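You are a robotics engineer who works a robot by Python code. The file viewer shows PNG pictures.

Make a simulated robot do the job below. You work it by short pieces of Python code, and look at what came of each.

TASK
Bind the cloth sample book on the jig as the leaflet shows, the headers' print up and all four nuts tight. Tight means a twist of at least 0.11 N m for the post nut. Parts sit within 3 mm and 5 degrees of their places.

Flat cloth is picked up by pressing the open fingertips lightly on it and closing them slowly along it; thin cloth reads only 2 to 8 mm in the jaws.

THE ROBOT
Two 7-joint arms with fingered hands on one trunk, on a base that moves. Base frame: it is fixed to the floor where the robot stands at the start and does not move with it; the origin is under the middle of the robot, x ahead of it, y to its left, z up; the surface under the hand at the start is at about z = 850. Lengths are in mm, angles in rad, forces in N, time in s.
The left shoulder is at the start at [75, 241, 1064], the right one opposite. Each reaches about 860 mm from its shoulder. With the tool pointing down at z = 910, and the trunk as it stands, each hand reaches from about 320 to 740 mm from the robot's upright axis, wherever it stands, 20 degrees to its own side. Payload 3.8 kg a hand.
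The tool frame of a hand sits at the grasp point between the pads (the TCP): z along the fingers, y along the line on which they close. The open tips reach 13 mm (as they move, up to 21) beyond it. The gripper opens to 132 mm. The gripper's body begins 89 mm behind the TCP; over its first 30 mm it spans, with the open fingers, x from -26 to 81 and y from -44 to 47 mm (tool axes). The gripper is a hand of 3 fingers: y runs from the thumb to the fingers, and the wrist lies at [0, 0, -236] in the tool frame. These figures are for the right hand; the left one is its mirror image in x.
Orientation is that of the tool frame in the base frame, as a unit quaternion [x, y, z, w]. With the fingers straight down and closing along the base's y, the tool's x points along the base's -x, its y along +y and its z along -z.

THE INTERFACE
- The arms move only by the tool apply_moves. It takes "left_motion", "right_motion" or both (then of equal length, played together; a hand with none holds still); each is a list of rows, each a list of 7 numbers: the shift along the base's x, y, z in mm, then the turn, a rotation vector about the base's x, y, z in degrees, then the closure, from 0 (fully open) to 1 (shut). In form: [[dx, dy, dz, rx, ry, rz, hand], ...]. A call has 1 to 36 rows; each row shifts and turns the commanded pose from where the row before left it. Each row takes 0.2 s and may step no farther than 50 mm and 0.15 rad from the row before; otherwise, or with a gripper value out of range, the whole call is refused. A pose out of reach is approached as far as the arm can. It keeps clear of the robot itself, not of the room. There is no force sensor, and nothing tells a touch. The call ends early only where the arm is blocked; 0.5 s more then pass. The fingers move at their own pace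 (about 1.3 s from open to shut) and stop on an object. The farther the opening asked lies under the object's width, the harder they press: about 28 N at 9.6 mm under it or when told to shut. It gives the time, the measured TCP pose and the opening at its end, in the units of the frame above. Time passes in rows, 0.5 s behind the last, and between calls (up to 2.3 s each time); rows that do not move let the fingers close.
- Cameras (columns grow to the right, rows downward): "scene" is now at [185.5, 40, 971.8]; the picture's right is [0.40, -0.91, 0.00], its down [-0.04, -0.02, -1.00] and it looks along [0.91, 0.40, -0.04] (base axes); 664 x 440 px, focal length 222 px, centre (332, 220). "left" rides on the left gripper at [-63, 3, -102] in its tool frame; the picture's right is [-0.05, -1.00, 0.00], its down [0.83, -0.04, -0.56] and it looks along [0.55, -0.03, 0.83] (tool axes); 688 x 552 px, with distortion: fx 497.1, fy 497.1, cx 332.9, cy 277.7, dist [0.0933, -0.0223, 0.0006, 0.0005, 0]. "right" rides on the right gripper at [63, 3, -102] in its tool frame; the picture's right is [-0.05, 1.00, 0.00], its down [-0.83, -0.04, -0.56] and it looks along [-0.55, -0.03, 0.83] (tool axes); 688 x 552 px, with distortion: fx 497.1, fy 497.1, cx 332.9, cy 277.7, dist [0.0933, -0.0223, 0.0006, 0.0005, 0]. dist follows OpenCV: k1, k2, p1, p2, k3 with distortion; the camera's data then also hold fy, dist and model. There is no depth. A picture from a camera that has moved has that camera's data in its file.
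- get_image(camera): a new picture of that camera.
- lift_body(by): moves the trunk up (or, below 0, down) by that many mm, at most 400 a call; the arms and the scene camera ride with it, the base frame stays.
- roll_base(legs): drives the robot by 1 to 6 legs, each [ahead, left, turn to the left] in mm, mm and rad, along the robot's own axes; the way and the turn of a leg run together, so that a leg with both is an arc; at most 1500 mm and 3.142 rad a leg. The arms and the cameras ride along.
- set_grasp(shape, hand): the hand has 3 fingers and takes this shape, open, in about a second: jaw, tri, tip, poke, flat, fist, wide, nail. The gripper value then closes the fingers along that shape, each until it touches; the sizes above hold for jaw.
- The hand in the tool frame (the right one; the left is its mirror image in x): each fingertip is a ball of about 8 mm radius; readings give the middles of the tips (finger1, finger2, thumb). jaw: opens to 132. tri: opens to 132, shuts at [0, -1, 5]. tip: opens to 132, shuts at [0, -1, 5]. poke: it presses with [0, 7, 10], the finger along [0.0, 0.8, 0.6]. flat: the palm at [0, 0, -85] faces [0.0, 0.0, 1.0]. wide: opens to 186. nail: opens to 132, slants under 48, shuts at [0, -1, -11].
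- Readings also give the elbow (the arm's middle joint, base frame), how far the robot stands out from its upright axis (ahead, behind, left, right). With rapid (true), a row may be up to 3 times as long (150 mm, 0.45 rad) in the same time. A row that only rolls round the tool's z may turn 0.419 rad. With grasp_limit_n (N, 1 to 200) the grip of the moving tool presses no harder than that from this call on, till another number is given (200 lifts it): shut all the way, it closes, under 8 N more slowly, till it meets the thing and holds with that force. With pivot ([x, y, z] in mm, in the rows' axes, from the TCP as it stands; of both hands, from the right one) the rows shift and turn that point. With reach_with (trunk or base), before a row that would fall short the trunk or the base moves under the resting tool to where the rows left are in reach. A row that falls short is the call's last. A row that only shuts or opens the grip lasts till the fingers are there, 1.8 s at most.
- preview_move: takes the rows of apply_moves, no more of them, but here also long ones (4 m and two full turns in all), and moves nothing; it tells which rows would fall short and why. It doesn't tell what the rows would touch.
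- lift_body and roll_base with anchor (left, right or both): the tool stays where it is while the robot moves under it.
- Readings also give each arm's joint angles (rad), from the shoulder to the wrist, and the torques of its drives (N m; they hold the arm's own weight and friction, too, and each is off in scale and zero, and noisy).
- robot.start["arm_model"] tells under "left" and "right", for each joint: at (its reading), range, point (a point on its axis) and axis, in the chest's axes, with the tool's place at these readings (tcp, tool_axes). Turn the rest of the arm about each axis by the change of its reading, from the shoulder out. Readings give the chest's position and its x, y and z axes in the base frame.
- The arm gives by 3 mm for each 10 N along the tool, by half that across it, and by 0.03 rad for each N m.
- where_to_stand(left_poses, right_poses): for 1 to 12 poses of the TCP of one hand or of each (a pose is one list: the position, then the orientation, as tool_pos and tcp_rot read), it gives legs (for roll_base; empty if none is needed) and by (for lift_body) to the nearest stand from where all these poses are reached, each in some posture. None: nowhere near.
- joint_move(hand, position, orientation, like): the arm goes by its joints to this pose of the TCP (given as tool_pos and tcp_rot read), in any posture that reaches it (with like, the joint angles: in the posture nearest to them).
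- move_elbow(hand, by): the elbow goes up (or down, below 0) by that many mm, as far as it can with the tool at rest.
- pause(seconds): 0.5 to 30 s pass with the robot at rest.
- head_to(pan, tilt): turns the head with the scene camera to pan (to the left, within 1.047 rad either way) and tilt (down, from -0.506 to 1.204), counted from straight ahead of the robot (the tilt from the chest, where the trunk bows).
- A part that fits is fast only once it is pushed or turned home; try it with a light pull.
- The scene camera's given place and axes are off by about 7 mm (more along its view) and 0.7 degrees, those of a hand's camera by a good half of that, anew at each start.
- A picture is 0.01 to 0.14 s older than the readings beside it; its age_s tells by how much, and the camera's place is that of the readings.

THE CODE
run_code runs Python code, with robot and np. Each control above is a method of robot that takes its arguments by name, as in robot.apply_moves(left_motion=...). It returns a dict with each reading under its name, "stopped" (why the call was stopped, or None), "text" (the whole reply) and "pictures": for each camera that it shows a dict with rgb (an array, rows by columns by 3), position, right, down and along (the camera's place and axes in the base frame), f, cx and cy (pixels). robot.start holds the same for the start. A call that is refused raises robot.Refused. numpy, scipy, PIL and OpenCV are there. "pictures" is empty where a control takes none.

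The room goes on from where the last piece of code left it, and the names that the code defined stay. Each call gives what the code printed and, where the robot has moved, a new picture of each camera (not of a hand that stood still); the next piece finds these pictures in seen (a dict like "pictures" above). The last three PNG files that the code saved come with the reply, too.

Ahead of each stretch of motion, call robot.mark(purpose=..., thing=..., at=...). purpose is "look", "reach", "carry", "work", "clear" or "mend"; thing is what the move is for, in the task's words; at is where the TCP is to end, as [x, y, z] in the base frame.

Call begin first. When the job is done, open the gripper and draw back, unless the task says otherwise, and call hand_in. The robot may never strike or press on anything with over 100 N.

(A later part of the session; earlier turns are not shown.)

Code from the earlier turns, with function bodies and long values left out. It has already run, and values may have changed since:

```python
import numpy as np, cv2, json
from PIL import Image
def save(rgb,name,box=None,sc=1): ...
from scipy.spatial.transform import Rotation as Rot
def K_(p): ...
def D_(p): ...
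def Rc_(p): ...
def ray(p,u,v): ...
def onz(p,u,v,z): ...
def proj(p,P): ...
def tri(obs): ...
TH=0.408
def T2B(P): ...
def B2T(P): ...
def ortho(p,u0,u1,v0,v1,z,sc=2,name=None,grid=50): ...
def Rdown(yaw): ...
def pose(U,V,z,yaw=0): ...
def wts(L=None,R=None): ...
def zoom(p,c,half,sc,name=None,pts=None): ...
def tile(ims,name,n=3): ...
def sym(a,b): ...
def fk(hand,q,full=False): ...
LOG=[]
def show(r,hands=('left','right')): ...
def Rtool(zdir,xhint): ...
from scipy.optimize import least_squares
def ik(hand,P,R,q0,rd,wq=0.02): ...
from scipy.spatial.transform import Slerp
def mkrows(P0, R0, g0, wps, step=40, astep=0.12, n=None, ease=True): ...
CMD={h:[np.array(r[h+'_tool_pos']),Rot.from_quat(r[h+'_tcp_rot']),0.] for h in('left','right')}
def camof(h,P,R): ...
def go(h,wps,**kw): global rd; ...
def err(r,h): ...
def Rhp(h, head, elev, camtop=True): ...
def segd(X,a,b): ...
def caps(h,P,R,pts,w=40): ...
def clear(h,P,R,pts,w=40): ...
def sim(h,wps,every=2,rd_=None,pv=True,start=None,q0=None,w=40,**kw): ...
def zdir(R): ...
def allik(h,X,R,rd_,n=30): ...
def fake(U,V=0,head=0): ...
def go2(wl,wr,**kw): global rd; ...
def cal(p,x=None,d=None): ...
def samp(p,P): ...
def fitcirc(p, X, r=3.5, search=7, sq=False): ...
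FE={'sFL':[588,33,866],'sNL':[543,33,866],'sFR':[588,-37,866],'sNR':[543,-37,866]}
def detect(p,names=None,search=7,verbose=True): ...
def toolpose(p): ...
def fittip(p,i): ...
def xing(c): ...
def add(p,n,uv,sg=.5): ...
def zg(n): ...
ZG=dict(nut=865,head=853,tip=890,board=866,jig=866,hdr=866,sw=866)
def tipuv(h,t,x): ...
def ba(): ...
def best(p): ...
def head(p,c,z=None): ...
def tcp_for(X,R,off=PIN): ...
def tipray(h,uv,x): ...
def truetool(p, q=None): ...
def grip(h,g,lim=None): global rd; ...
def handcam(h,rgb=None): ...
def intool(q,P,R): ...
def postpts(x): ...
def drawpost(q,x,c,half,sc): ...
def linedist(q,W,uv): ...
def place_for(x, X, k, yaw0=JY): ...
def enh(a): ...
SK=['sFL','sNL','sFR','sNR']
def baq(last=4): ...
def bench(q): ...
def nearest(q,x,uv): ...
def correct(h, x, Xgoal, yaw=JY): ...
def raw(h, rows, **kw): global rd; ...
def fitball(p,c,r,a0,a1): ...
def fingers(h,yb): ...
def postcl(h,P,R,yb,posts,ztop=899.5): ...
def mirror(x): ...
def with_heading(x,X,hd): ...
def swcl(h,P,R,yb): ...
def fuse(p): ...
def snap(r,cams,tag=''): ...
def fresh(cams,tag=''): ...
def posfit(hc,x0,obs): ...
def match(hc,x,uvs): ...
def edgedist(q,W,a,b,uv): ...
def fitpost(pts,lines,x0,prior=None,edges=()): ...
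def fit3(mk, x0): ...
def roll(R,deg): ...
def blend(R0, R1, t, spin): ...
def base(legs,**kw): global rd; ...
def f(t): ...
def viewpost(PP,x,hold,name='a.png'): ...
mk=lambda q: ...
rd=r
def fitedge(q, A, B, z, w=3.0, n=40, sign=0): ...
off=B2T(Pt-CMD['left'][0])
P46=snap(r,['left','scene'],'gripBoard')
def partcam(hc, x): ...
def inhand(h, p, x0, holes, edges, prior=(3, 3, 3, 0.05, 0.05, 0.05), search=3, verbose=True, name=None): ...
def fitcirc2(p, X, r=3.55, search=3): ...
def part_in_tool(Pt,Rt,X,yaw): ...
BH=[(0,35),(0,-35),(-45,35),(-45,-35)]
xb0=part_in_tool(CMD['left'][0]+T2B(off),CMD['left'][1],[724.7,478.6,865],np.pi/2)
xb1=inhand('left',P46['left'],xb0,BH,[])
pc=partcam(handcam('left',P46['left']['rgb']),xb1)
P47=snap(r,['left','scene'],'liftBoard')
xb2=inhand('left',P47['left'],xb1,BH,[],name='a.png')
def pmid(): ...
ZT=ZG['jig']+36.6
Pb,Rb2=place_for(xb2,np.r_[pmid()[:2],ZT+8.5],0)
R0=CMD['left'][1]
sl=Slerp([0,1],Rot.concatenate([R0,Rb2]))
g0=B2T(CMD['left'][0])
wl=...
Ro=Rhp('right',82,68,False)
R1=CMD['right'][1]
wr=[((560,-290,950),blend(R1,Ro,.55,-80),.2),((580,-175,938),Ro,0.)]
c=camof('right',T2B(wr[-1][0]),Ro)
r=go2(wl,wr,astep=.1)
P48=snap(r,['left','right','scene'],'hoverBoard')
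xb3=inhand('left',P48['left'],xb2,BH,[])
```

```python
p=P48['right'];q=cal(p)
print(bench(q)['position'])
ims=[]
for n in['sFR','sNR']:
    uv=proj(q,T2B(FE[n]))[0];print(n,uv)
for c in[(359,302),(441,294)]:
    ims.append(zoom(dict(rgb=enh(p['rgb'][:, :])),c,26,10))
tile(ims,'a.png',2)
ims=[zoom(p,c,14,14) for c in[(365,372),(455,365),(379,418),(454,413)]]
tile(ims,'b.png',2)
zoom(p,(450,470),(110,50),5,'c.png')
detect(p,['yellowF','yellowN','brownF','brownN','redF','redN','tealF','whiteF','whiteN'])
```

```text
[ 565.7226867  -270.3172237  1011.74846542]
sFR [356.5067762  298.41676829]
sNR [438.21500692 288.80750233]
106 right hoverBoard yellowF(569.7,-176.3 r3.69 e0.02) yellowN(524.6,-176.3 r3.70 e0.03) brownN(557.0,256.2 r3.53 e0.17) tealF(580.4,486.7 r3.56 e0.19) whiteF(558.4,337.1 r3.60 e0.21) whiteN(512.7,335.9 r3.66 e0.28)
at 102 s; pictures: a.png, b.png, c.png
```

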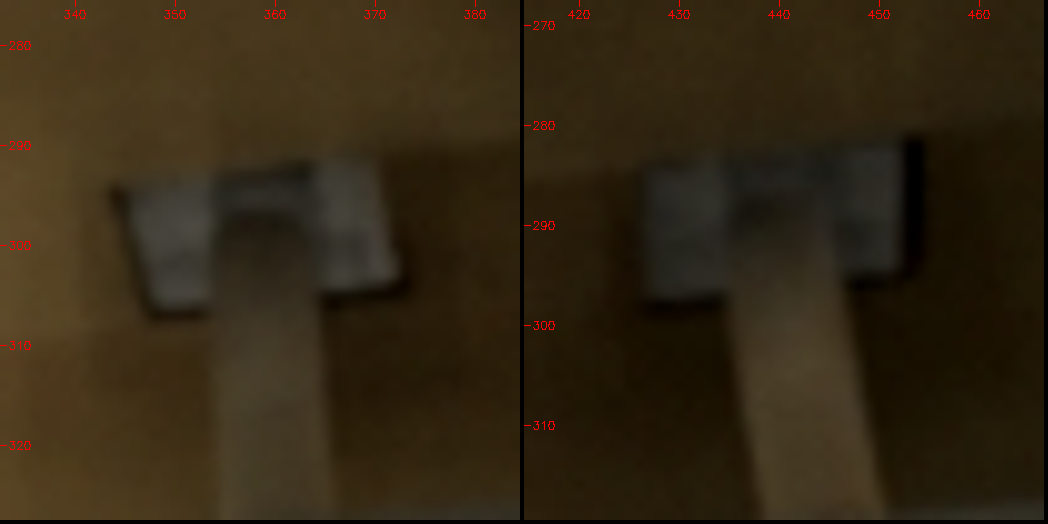

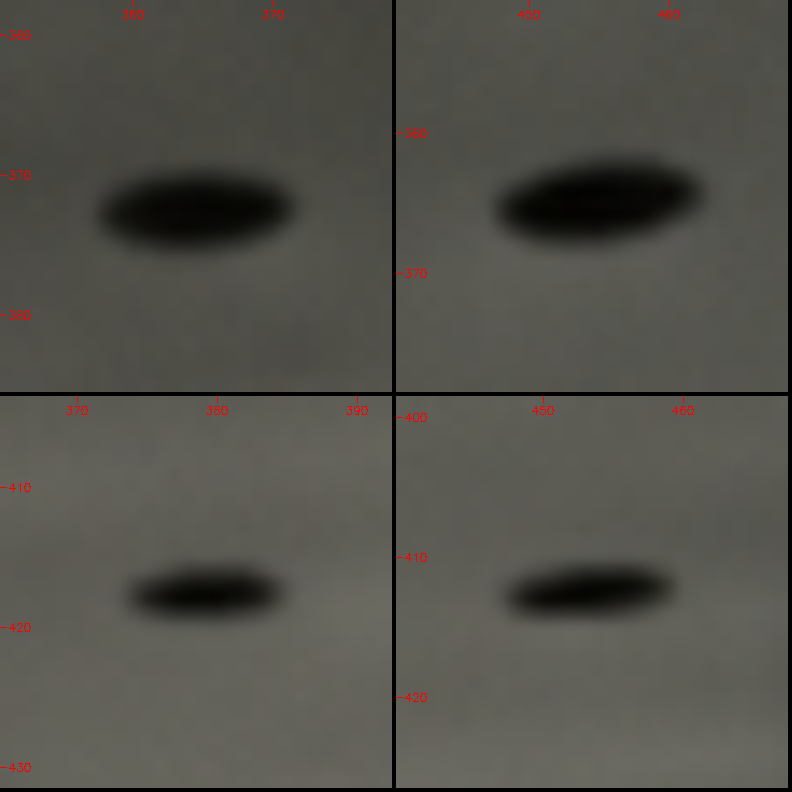

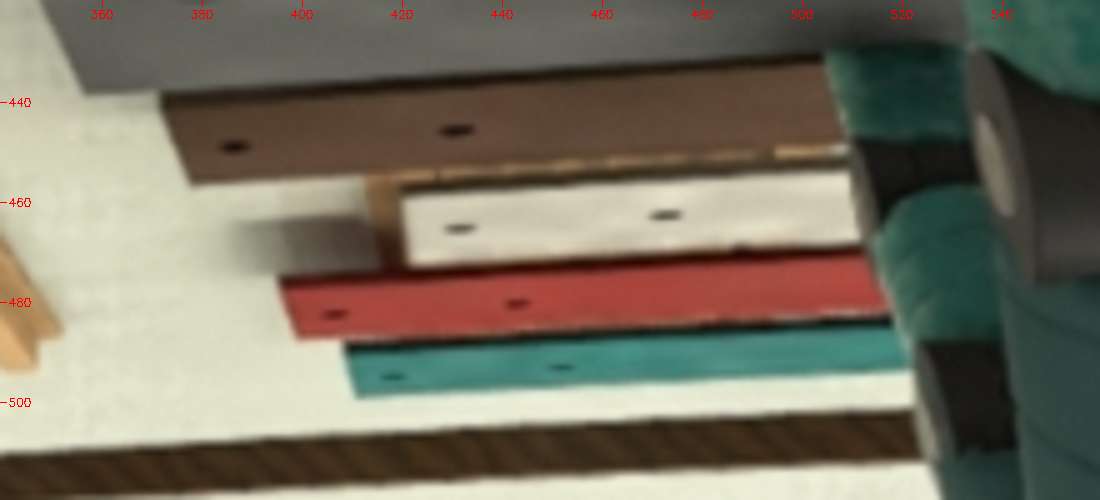

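```python
p=P48['right']
add(p,'sFR',xing([(343.4,294.0),(370.7,290.8),(373.8,304.8),(347.3,307.7)]),.35)
add(p,'sNR',xing([(426.3,284.0),(454.5,281.0),(454.0,296.0),(426.5,299.0)]),.35)
for n,uv in dict(brownF=(386.4,448.7),brownN=(430.8,445.6),whiteF=(431.5,465.1),whiteN=(472.7,462.5),redF=(406.6,482.3),redN=(443,480.2),tealF=(418.2,494.6),tealN=(451.7,492.8)).items(): add(p,n,uv,.5)
baq(3)
q=best(p);print(bench(q)['position'])
def cen(p,c,h=(11,6)):
    u,v=int(round(c[0])),int(round(c[1]));g=p['rgb'][v-h[1]:v+h[1]+1,u-h[0]:u+h[0]+1].astype(float).mean(2)
    bg=np.median(np.r_[g[0],g[-1],g[:,0],g[:,-1]]);w=np.clip((bg-g)/(bg-g.min())-.2,0,.6);Y,X=np.mgrid[v-h[1]:v+h[1]+1,u-h[0]:u+h[0]+1]
    return np.array([(w*X).sum(),(w*Y).sum()])/w.sum()
hv=[cen(p,c) for c in[(379.2,417.6),(364.5,372.6),(453.3,412.4),(455,364.8)]];print(np.round(hv,2))
qb=bench(q)
def fitpart(obs,x0,prior):
    def f(x):
        W=postpts(x);return np.concatenate([(proj(c,W(np.array([v[0],v[1],0.])))[0]-uv)/s for c,v,uv,s in obs]+[(x-x0)/prior])
    o=least_squares(f,x0);C=np.linalg.inv(o.jac.T@o.jac);return o.x,np.sqrt(np.diag(C)),o.fun
x0=np.r_[pmid()[:2],907.5,0,0,0]
x,s,r=fitpart([(qb,v,uv,.2) for v,uv in zip(BH,hv)],x0,np.array([5,5,3,.02,.02,.03]))
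print(x[:3].round(2),np.degrees(x[3:]).round(2),s.round(3),r.round(1));print('goal',pmid())
xb4=inhand('left',P48['left'],xb3,BH,[]);print(xb4)
ps=P48['scene'];zoom(ps,(335,198),(70,14),8,'a.png')
```

```text
97 right overBoard 7 rms 0.05 d [-0.47 -0.34 -0.55  0.06 -0.05  0.08]
99 left atBoard 2 rms 0.03 d [-0.11 -0.17 -0.51  0.   -0.01 -0.02]
106 right hoverBoard 12 rms 0.07 d [-0.42 -0.62 -0.21 -0.01 -0.14  0.05]
scene [ -6.38  -3.31 -10.9   -0.49  -0.22   0.15]
left [ 2.43 -4.09 -2.38  0.01  0.39  0.26]
right [-0.99  1.24 -0.63 -0.07  0.43  0.01]
{'nut': 863.84, 'head': 852.95, 'tip': 890.01, 'board': 864.93, 'jig': 863.67, 'hdr': 865.3, 'sw': 865.43} {'sFL': [591.38, 35.56], 'sNL': [546.27, 35.66], 'sFR': [591.17, -34.45], 'sNR': [546.08, -34.31]}
[ 565.92244252 -270.90549708 1011.28519873]
[[379.26 417.63]
 [364.5  372.57]
 [453.38 412.48]
 [454.97 364.91]]
[5.9080e+02 4.6000e-01 9.0749e+02] [-0.15  0.59 -0.12] [0.055 0.618 0.252 0.002 0.003 0.002] [-0.1  0.   0.1  0.   0.1 -0.  -0.1 -0.  -0.1 -0.  -0.  -0.1  0.5 -0.1]
goal [5.91275125e+02 5.56718563e-01 8.63673072e+02]
inhand 4 holes [np.float64(3.59), np.float64(3.62), np.float64(3.6), np.float64(3.61)] 0 edges; shift [-0.01 -0.02 -0.04] turn [0.   0.02 0.01] res [ 0.  -0.1  0.   0.1 -0.   0.1 -0.  -0.1]
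[ 8.77951450e+01 -8.58588547e-01  5.55375040e-02  3.13930596e+00
  3.25570692e-03  1.48302327e-02]
at 102 s; pictures: a.png
```

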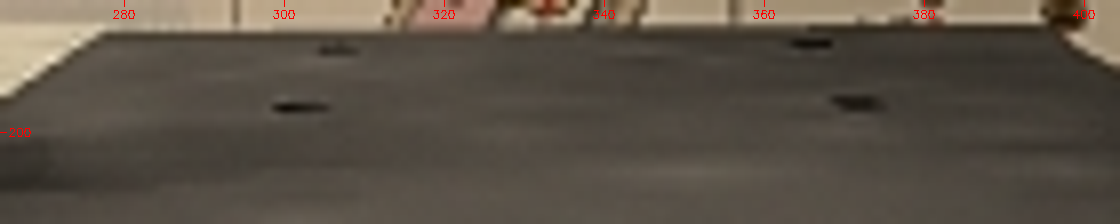

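```python
for p in LOG[-14:]:
    print(p['id'],p['cam'],p['tag'],B2T(p['position']).round(1),B2T(p['along']).round(4))
ps=P48['scene'];qs=bench(cal(ps))
W=postpts(x)
print([proj(qs,W(np.array([v[0],v[1],0.])))[0].round(2) for v in BH])
print([cen(ps,c,(6,2)).round(2) for c in[(306.5,189.5),(365.8,188.7),(302,196.7),(371.5,196.2)]])
prev=[p for p in LOG if p['cam']=='scene'][-4:]
ims=[]
for p in prev:
    q=bench(cal(p));pts=[proj(q,np.r_[FE[n][:2],z])[0] for n in SK for z in(897,870)]
    ims.append(zoom(p,(335,220),(60,35),6,pts=pts))
tile(ims,'a.png',2)
```

```text
94 right relNL [ 493.4   18.3 1043.1] [ 0.4146  0.1138 -0.9029]
95 scene relNL [ 3.347e+02 -4.000e-01  9.466e+02] [ 0.9555 -0.0062 -0.2952]
96 left overBoard [ 728.   308.6 1048. ] [-0.028   0.5502 -0.8346]
97 right overBoard [ 471.8 -402.5 1033.2] [ 0.5558 -0.0297 -0.8307]
98 scene overBoard [ 3.349e+02 -4.000e-01  9.480e+02] [ 0.9553 -0.0063 -0.2953]
99 left atBoard [727.5 330.7 987. ] [-0.0307  0.55   -0.8346]
100 scene atBoard [ 3.345e+02 -4.000e-01  9.442e+02] [ 0.9553 -0.0063 -0.2953]
101 left gripBoard [727.4 329.5 964.9] [-0.0262  0.5494 -0.8352]
102 scene gripBoard [ 3.344e+02 -4.000e-01  9.442e+02] [ 0.9555 -0.0062 -0.2952]
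103 left liftBoard [727.7 328.8 981.5] [-0.0295  0.5495 -0.835 ]
104 scene liftBoard [ 3.345e+02 -4.000e-01  9.441e+02] [ 0.9553 -0.0063 -0.2954]
105 left hoverBoard [ 440.7   -2.7 1010.4] [ 0.5516  0.0255 -0.8337]
106 right hoverBoard [ 564.6 -270.3 1010.3] [ 0.1406  0.8113 -0.5675]
107 scene hoverBoard [ 3.349e+02 -3.000e-01  9.473e+02] [ 0.9554 -0.0062 -0.2953]
[array([306.9 , 189.75]), array([365.26, 189.38]), array([302.14, 197.06]), array([371.72, 196.62])]
[array([305.95, 189.53]), array([366.26, 188.92]), array([301.74, 197.  ]), array([371.77, 196.46])]
at 102 s; pictures: a.png
```

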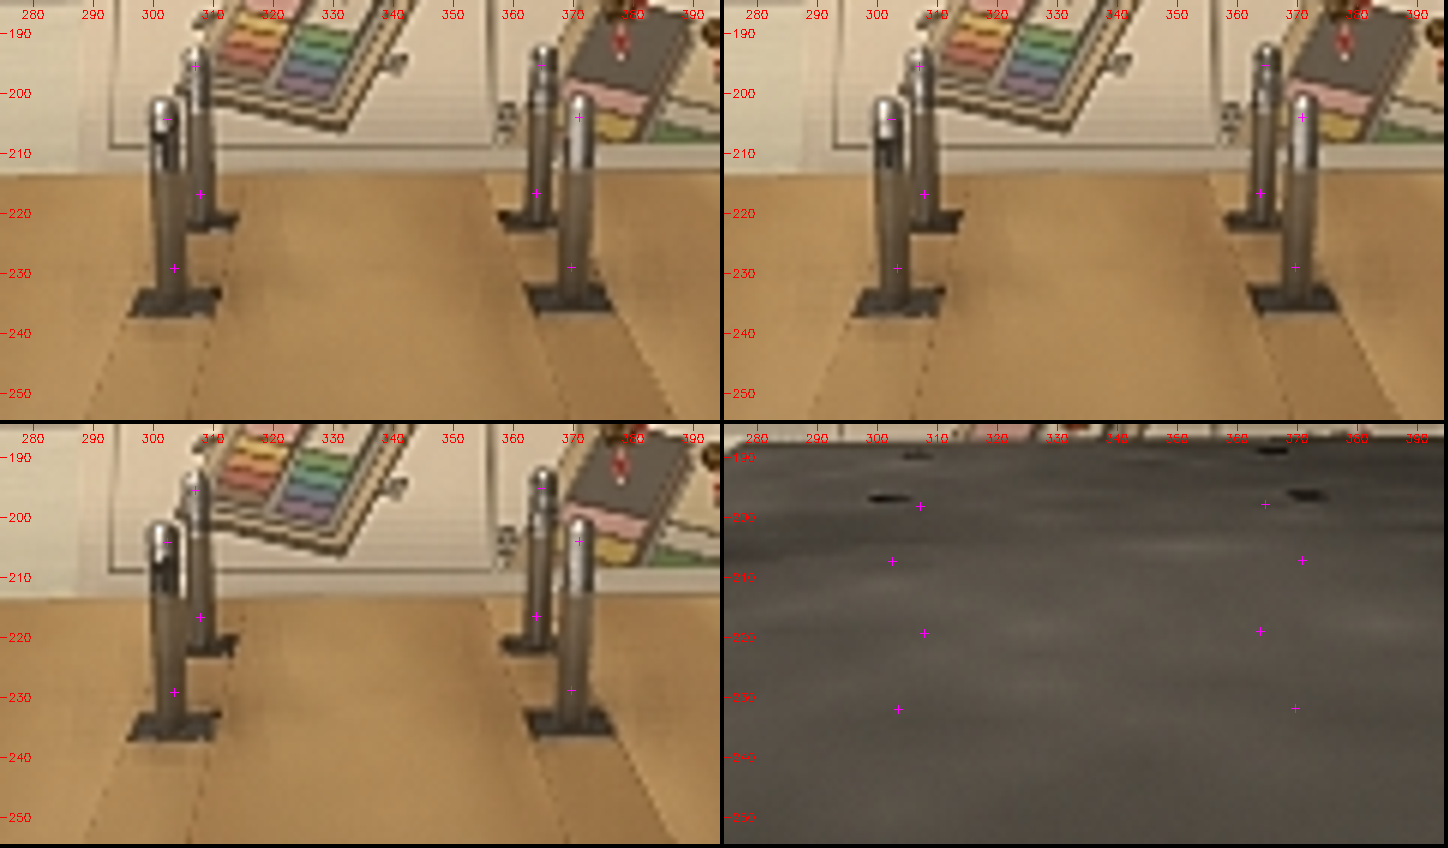

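```python
Pn,Rn=correct('left',x,np.r_[pmid()[:2]+[0,0],905.5])
print(Pn,B2T(CMD['left'][0]),np.degrees((Rn*CMD['left'][1].inv()).as_rotvec()))
robot.mark(purpose='carry',thing='grey back board',at=T2B([Pn[0],Pn[1],876]).tolist())
r=go('left',[(Pn,Rn,1.0,3),(Pn-[0,0,12],Rn,1.0,3)])
P49=snap(r,['left','right','scene'],'boardIn')
save(P49['right']['rgb'],'a.png',(280,250,620,470),3)
save(P49['scene']['rgb'],'b.png',(200,170,470,330),4)
```

```text
[ 5.04125743e+02 -2.37732182e-01  9.04434000e+02] [ 5.03645004e+02 -5.28788208e-01  9.07327938e+02] [ 0.37079004 -0.48581113 -0.12565722]
left at [504.5  -1.1 893.2] err [ 0.3 -0.9  0.8] [-0.52  0.4   0.06] w 144.3 q [1.925, 0.688, -1.107, 2.077, 1.634, -1.724, 0.243] t 103.7
at 104 s; pictures: scene, left, a.png, b.png
```

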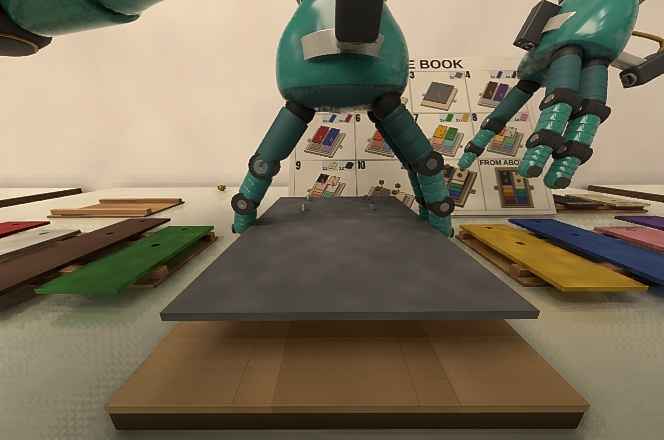

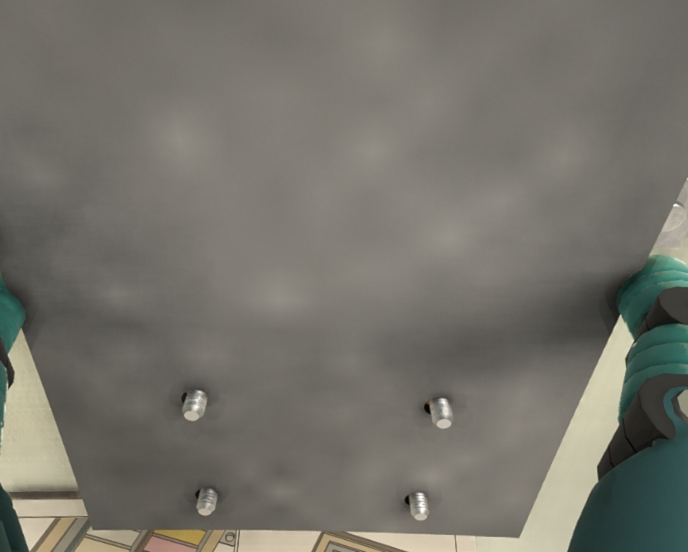

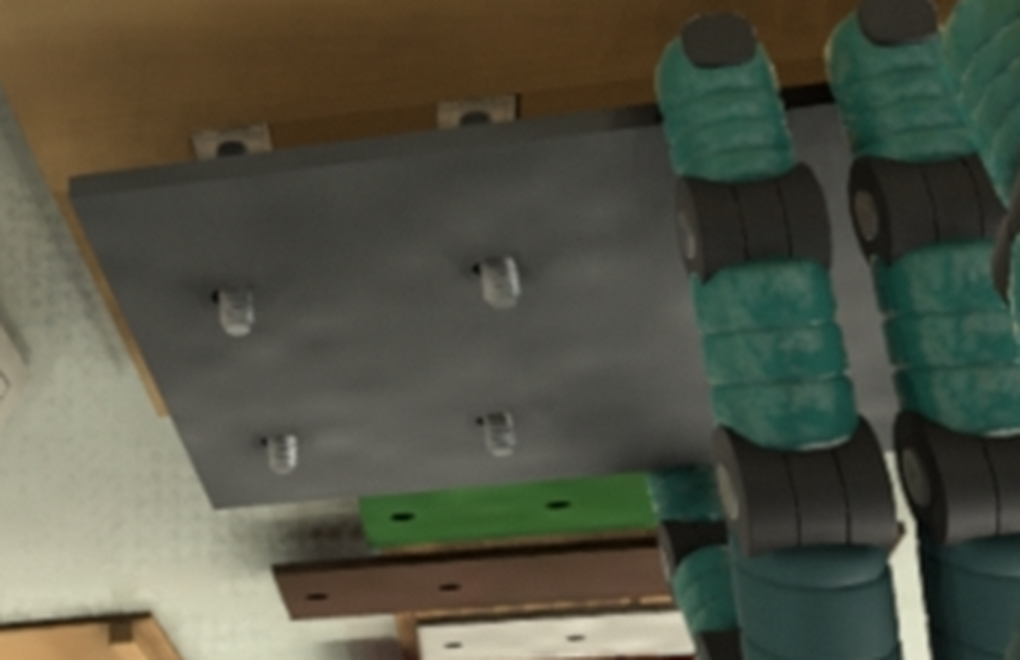

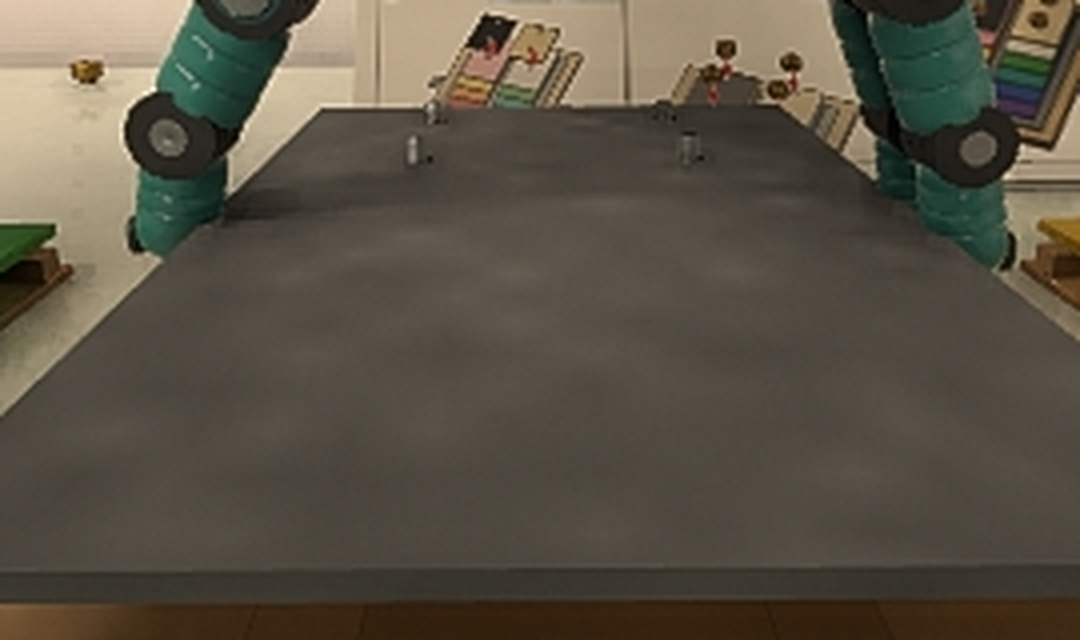

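```python
print(rd['left_fingertips'])
P0=B2T(CMD['left'][0]);print(P0)
Pd=np.array([P0[0]-.4,P0[1]+.7,875.3])
r=go('left',[(np.r_[Pd[:2],P0[2]-4],None,1.0,4),(Pd,None,1.0,5)])
P50=snap(r,['left','right','scene'],'boardLow')
save(P50['right']['rgb'],'a.png',(280,230,620,450),3)
save(P50['scene']['rgb'],'b.png',(100,170,580,440),2.4)
print(rd['left_fingertips'])
```

```text
[[-11.8, 80.2, 2.0], [12.0, 79.5, 1.3], [-0.1, -82.0, 0.0]]
[ 5.04125743e+02 -2.37732182e-01  8.92434000e+02]
left at [ 5.039e+02 -7.000e-01  8.763e+02] err [ 0.2 -1.1  1. ] [0.06 0.39 0.09] w 144.3 q [1.899, 0.682, -1.133, 2.086, 1.593, -1.71, 0.246] t 105.2
[[-11.8, 80.2, 2.0], [12.0, 79.5, 1.3], [-0.6, -83.4, 0.5]]
at 105 s; pictures: scene, left, a.png, b.png
```

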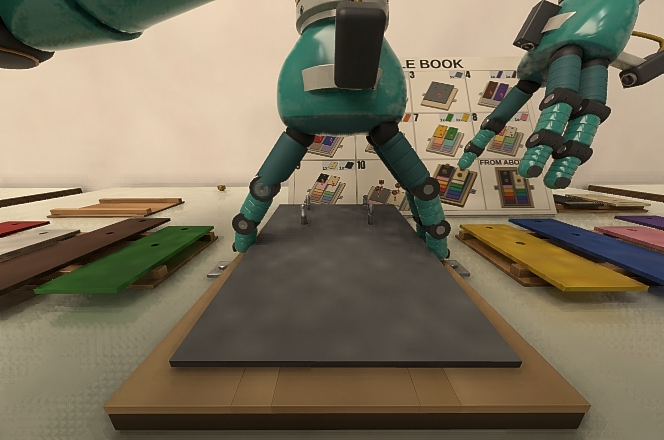

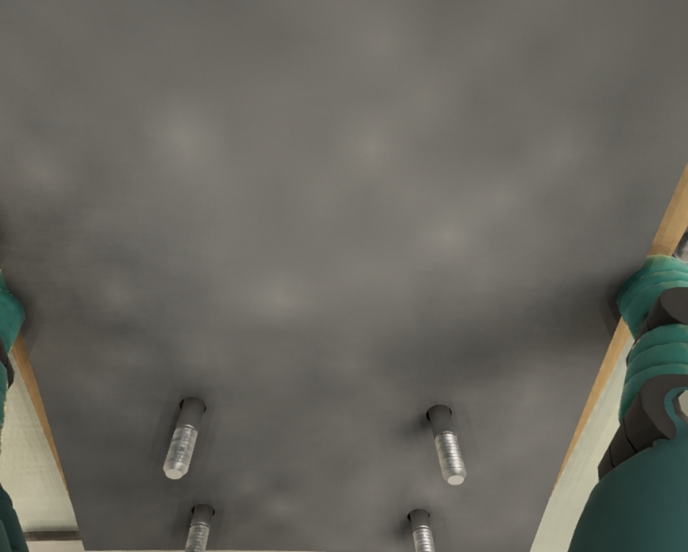

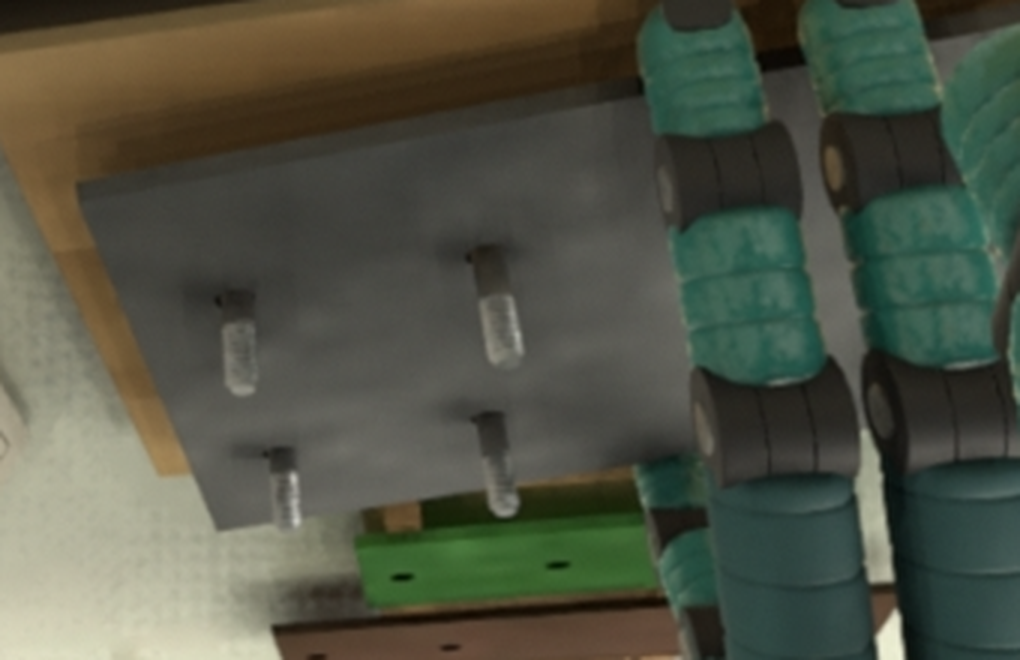

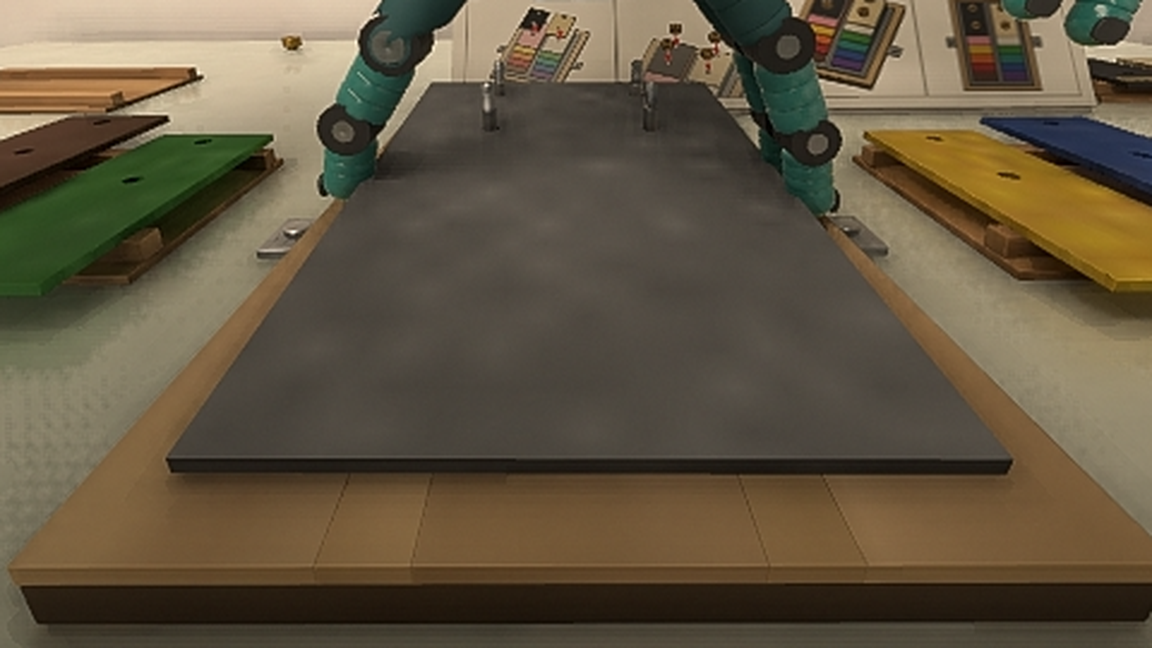

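```python
robot.mark(purpose='clear',thing='grey back board',at=T2B([Pd[0],Pd[1],885]).tolist())
r=raw('left',[[0,0,0,0,0,0,.1],[0,0,10,0,0,0,.05]])
P51=snap(r,['left','right','scene'],'boardRel')
save(P51['right']['rgb'],'a.png',(280,200,620,420),3)
save(P51['scene']['rgb'],'b.png',(100,170,580,440),2.4)
print(rd['left_fingertips'])
```

```text
left at [502.8  -1.5 885.2] err [-1.  -2.  -0.1] [0.15 0.26 0.09] w 176.8 q [1.915, 0.682, -1.119, 2.08, 1.616, -1.723, 0.248] t 106.9
[[-11.9, 95.5, -8.3], [11.5, 96.7, -9.0], [-0.3, -96.4, -10.7]]
at 107 s; pictures: scene, left, a.png, b.png
```

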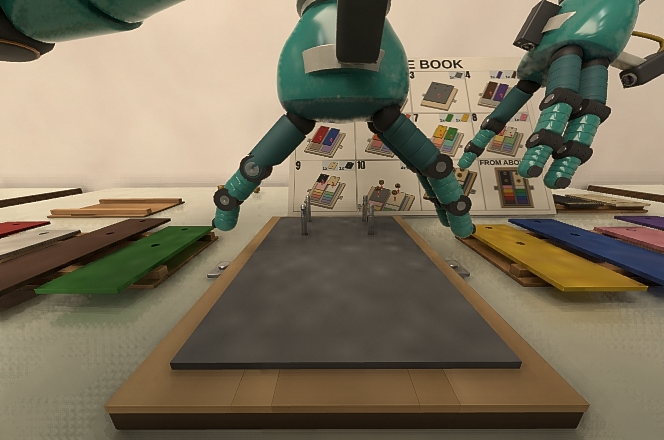

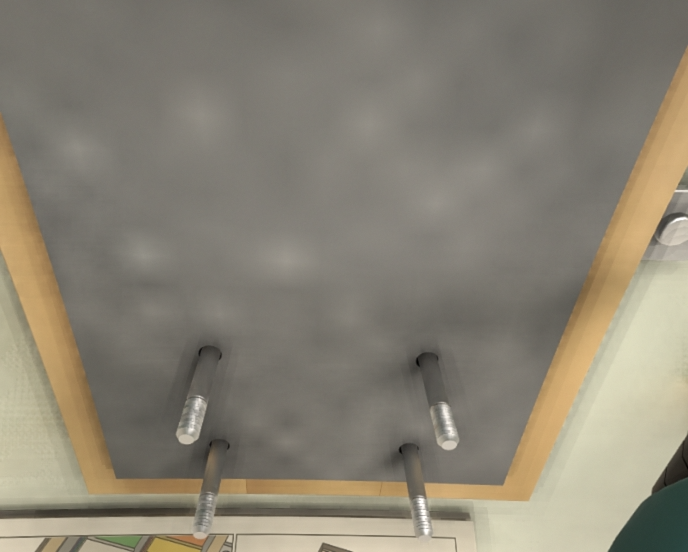

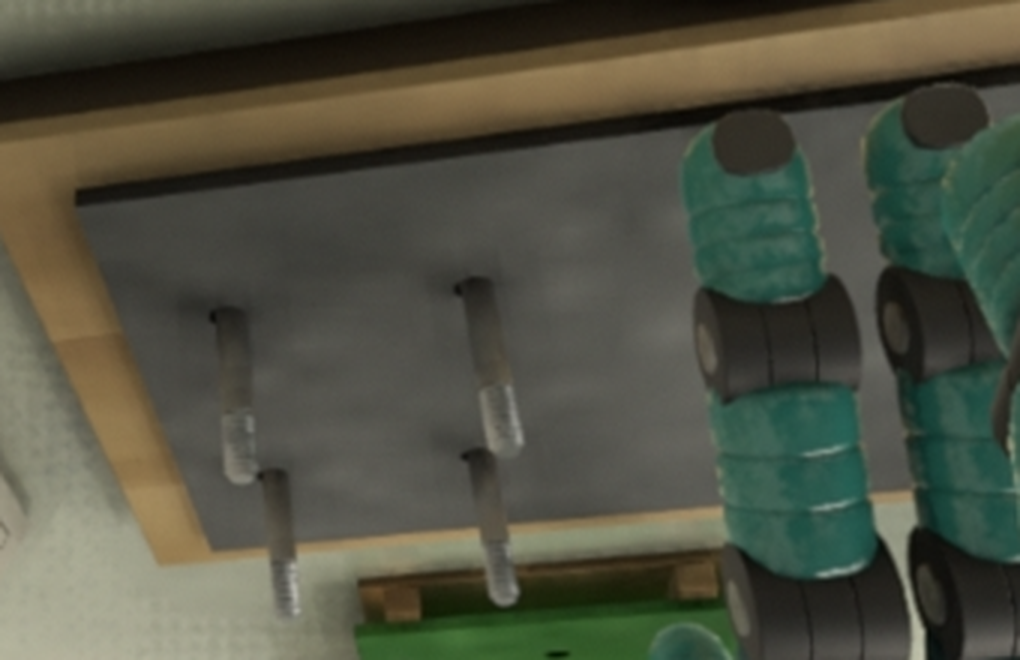

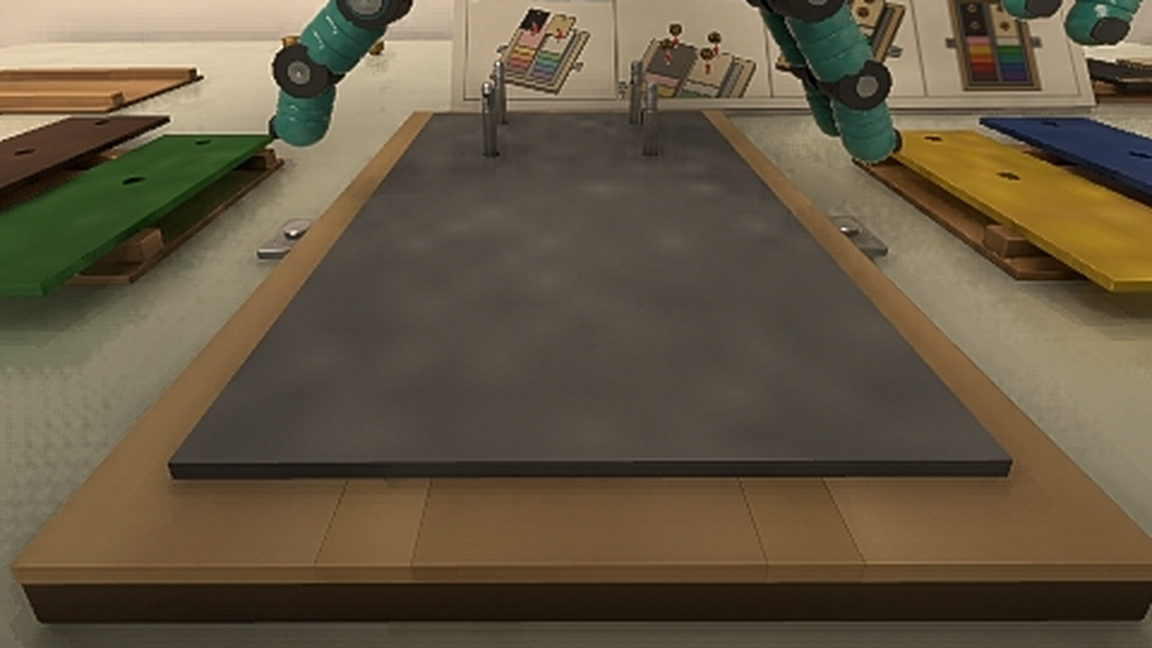

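```python
p=P51['left']
tile([zoom(p,c,16,12) for c in[(187,434),(447,438),(202,530),(423,530)]],'a.png',2)
p=P51['right']
tile([zoom(p,c,12,16) for c in[(360,356),(447,347),(376,401),(448,397)]],'b.png',2)
p=P51['scene']
zoom(p,(336,215),(45,28),12,'c.png')
```

```text
at 107 s; pictures: a.png, b.png, c.png
```

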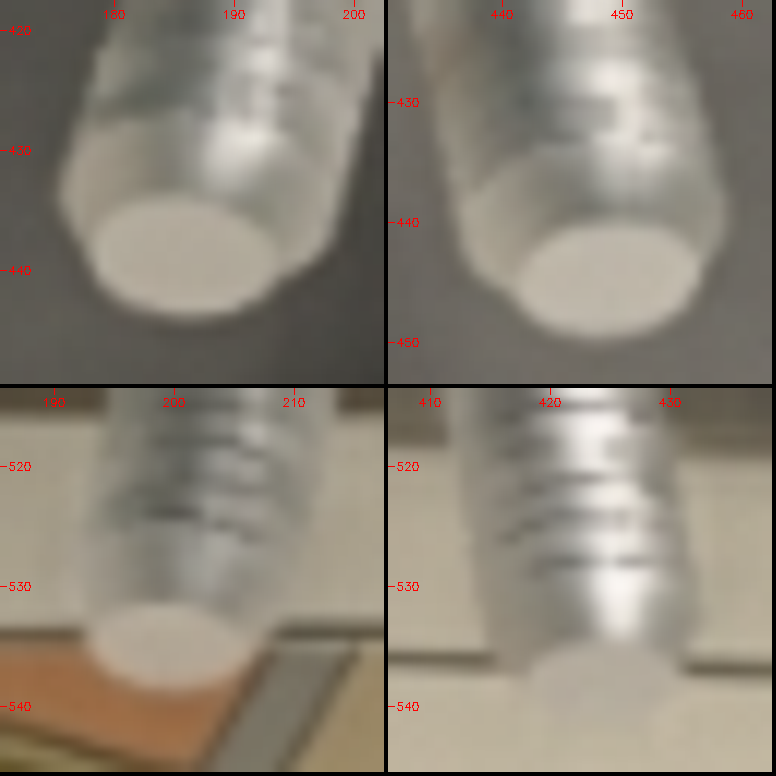

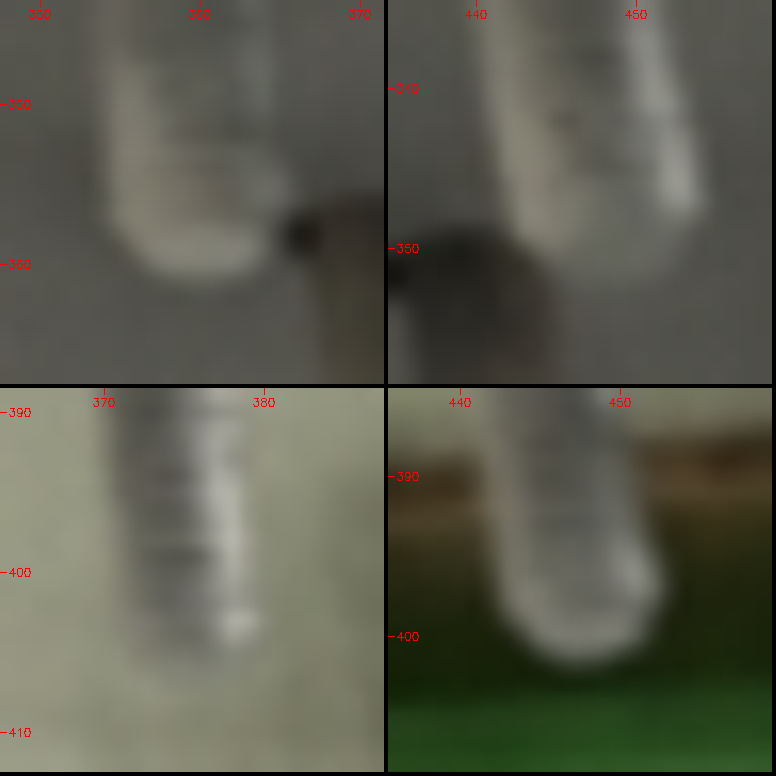

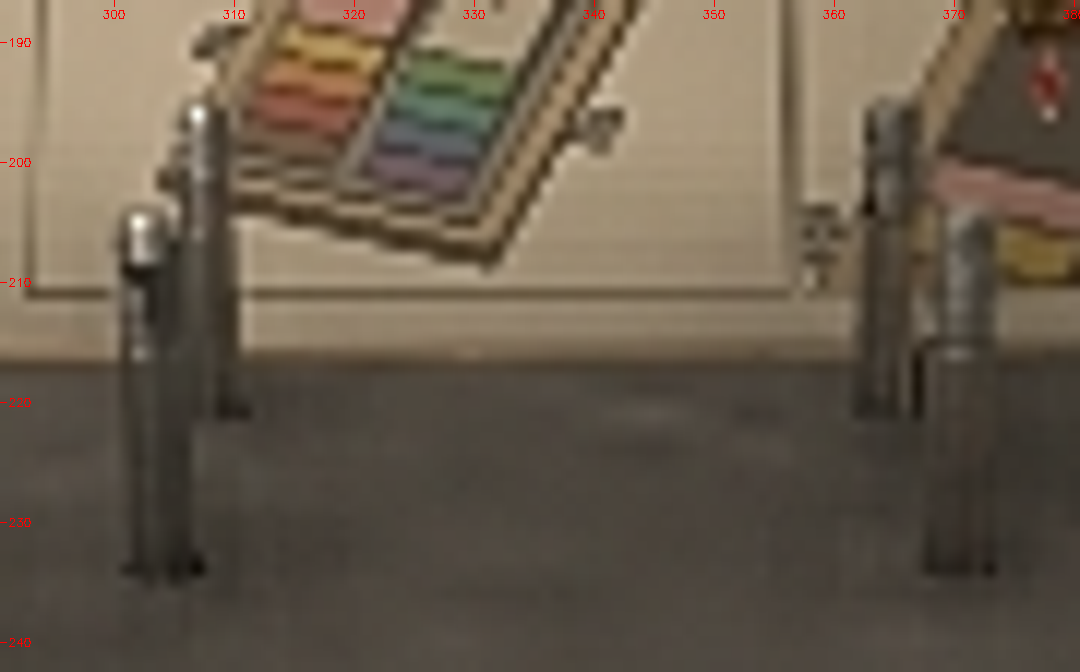

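```python
def zg(n):
    for k in('nut','head','tip','board','jig','pt','bd'):
        if n.startswith(k): return k
    return 'jig' if n[0]=='s' else ('hdr' if n[:5] in('black','cream') else 'sw')
ZG['pt']=900.2;ZG['bd']=866.7
for n in SK: FE['pt'+n[1:]]=np.r_[FE[n][:2],900.2]
pl,pr,ps=P51['left'],P51['right'],P51['scene']
for n,uv in dict(NR=(185.9,438.8),NL=(448.9,444.8),FR=(199.6,535.0),FL=(424.6,538.5)).items(): add(pl,'pt'+n,uv,.3)
for n,uv in dict(FR=(360.3,359.3),NR=(448.8,350.3),FL=(375.8,404.5),NL=(447.6,400.2)).items(): add(pr,'pt'+n,uv,.4)
for n,uv in dict(FL=(307.2,195.0),NL=(302.6,203.9),FR=(364.8,194.6),NR=(371.3,203.6)).items(): add(ps,'pt'+n,uv,.4)
detect(pr,['yellowF','yellowN','greenF','greenN','brownF','brownN'])
def isect(l1,l2):
    a,b=l1[:2];c,d=l2[:2];t=np.linalg.solve(np.c_[b-a,c-d],c-a)[0];return a+t*(b-a)
for p in(pl,pr,P48['right']):
    q=cal(p);print(p['cam'])
    for nm,z,uf,vh in(('jig',863.6,628,90),('bd',866.7,606.5,75)):
        if p is P48['right'] and nm=='bd': continue
        try:
            F=fitedge(q,(uf,vh-10 if p is not P48['right'] else -40),(uf,-vh+10),z,5);Rr=fitedge(q,(uf-70,-vh),(uf-8,-vh),z,5 if p is pl else 3.)
            print(nm,'far',np.round(F[0],2),np.round(F[1],2),round(F[2],2),'right',np.round(Rr[0],2),np.round(Rr[1],2),round(Rr[2],2))
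            L=fitedge(q,(uf-60,vh),(uf-8,vh),z,5);print('left',np.round(L[0],2),np.round(L[1],2),round(L[2],2))
        except Exception as e: print(e)
ortho(cal(pl),480,650,-110,110,863.6,4,'a.png');ortho(cal(pr),480,650,-110,110,863.6,4,'b.png')
```

```text
115 right boardRel yellowF(570.2,-176.4 r3.69 e0.03) yellowN(525.2,-176.4 r3.69 e0.03) greenF(571.1,180.2 r3.36 e0.20) greenN(525.9,180.1 r3.29 e0.14) brownF(604.3,256.6 r3.61 e0.17) brownN(559.4,256.8 r3.42 e0.25)
left
jig far [627.69  80.  ] [627.29 -80.  ] 0.14 right [558.   -89.16] [620.   -89.64] 0.07
left [568.    90.44] [620.    90.11] 0.06
bd far [606.69  65.  ] [607.57 -65.  ] 1.86 right [536.5  -75.37] [598.5  -75.58] 0.04
left [546.5   75.69] [598.5   75.39] 0.03
right
jig far [628.23  80.  ] [627.85 -80.  ] 0.14 right [558.   -92.65] [620.   -92.69] 0.06
left [568.    85.65] [620.    85.84] 0.19
bd far [602.01  65.  ] [602.47 -65.  ] 2.37 right [536.5 -72.9] [598.5  -72.95] 0.15
left [546.5   77.98] [598.5   78.03] 0.34
right
jig far [631.38 -40.  ] [630.64 -80.  ] 0.17 right [558.   -92.63] [620.   -92.63] 0.03
left [568.    91.03] [620.    93.05] 2.0
at 107 s; pictures: a.png, b.png
```

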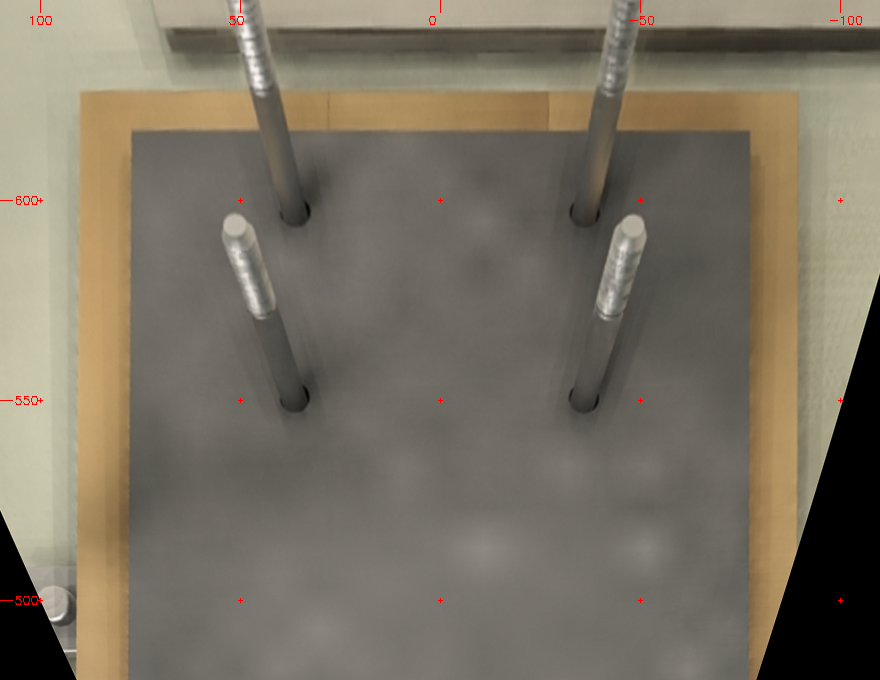

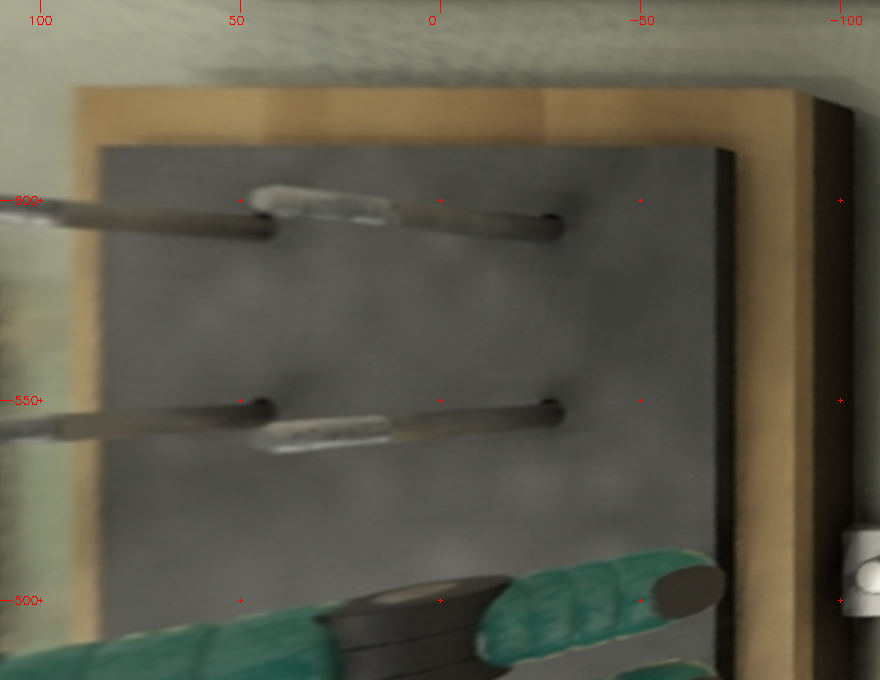

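```python
q=cal(pl)
for nm,z,uf,vh in(('jig',863.6,627.5,90),('bd',866.7,613.5,75.5)):
    F=fitedge(q,(uf,vh-10),(uf,-vh+10),z,3);Rr=fitedge(q,(uf-70,-vh),(uf-4,-vh),z,3);L=fitedge(q,(uf-70,vh),(uf-4,vh),z,3)
    for s,l in(('FL',L),('FR',Rr)):
        X=np.r_[isect(F,l),z];FE[nm+s]=X;add(pl,nm+s,proj(q,T2B(X))[0],.3);print(nm+s,X.round(2),F[2],l[2])
q=cal(pr)
for n,X in dict(jigFL=(628.2,91,863.6),jigFR=(627.8,-88.6,863.6),bdFL=(613.6,84.7,863.6),bdFR=(613.0,-69,863.6)).items(): add(pr,n,proj(q,T2B(X))[0],.5)
baq(4)
print({n:np.round(FE[n],2).tolist() for n in FE if n[:2] in('pt','bd','ji')})
for p in(pl,pr): 
    P,R=truetool(p);print(B2T(P).round(2),B2T(CMD[p['cam']][0]).round(2),np.degrees(B2T((R*CMD[p['cam']][1].inv()).as_rotvec())).round(2))
```

```text
jigFL [627.68  90.05 863.6 ] 0.12378221365175658 0.05155089944550614
jigFR [627.27 -89.69 863.6 ] 0.12378221365175658 0.07060788108765981
bdFL [613.01  75.26 866.7 ] 0.0975986575072613 0.03633961538361491
bdFR [612.91 -75.5  866.7 ] 0.0975986575072613 0.04999999999999739
106 right hoverBoard 12 rms 0.08 d [-0.31 -0.62 -0.14 -0.02 -0.16  0.05]
114 left boardRel 8 rms 0.09 d [-0.07  0.35  0.47 -0.01 -0.    0.01]
115 right boardRel 14 rms 0.32 d [-0.18 -0.31 -0.35  0.02  0.01 -0.  ]
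116 scene boardRel 4 rms 0.16 d [ 0.02  0.11  0.31 -0.02  0.01  0.01]
scene [ -6.5   -3.43 -10.88  -0.53  -0.19   0.16]
left [ 2.48 -4.08 -2.35  0.01  0.37  0.27]
right [-0.99  1.25 -0.73 -0.06  0.43  0.01]
{'nut': 863.85, 'head': 852.95, 'tip': 890.01, 'board': 864.88, 'jig': 863.66, 'hdr': 865.31, 'sw': 865.47, 'pt': 900.43, 'bd': 867.55} {'sFL': [591.34, 35.59], 'sNL': [546.23, 35.7], 'sFR': [591.14, -34.42], 'sNR': [546.04, -34.28]}
{'ptFL': [591.69, 35.16, 900.43], 'ptNL': [546.91, 35.26, 900.43], 'ptFR': [591.52, -34.74, 900.43], 'ptNR': [546.61, -34.39, 900.43], 'jigFL': [627.99, 89.8, 863.66], 'jigFR': [627.58, -89.62, 863.66], 'bdFL': [612.16, 74.52, 867.55], 'bdFR': [611.9, -74.95, 867.55]}
[504.43  -1.33 885.59] [5.0373e+02 4.6000e-01 8.8530e+02] [0.04 0.35 0.09]
[ 580.5  -176.06  938.96] [ 580. -175.  938.] [-0.23  0.32  0.02]
at 107 s; pictures: none, as the robot has not moved
```

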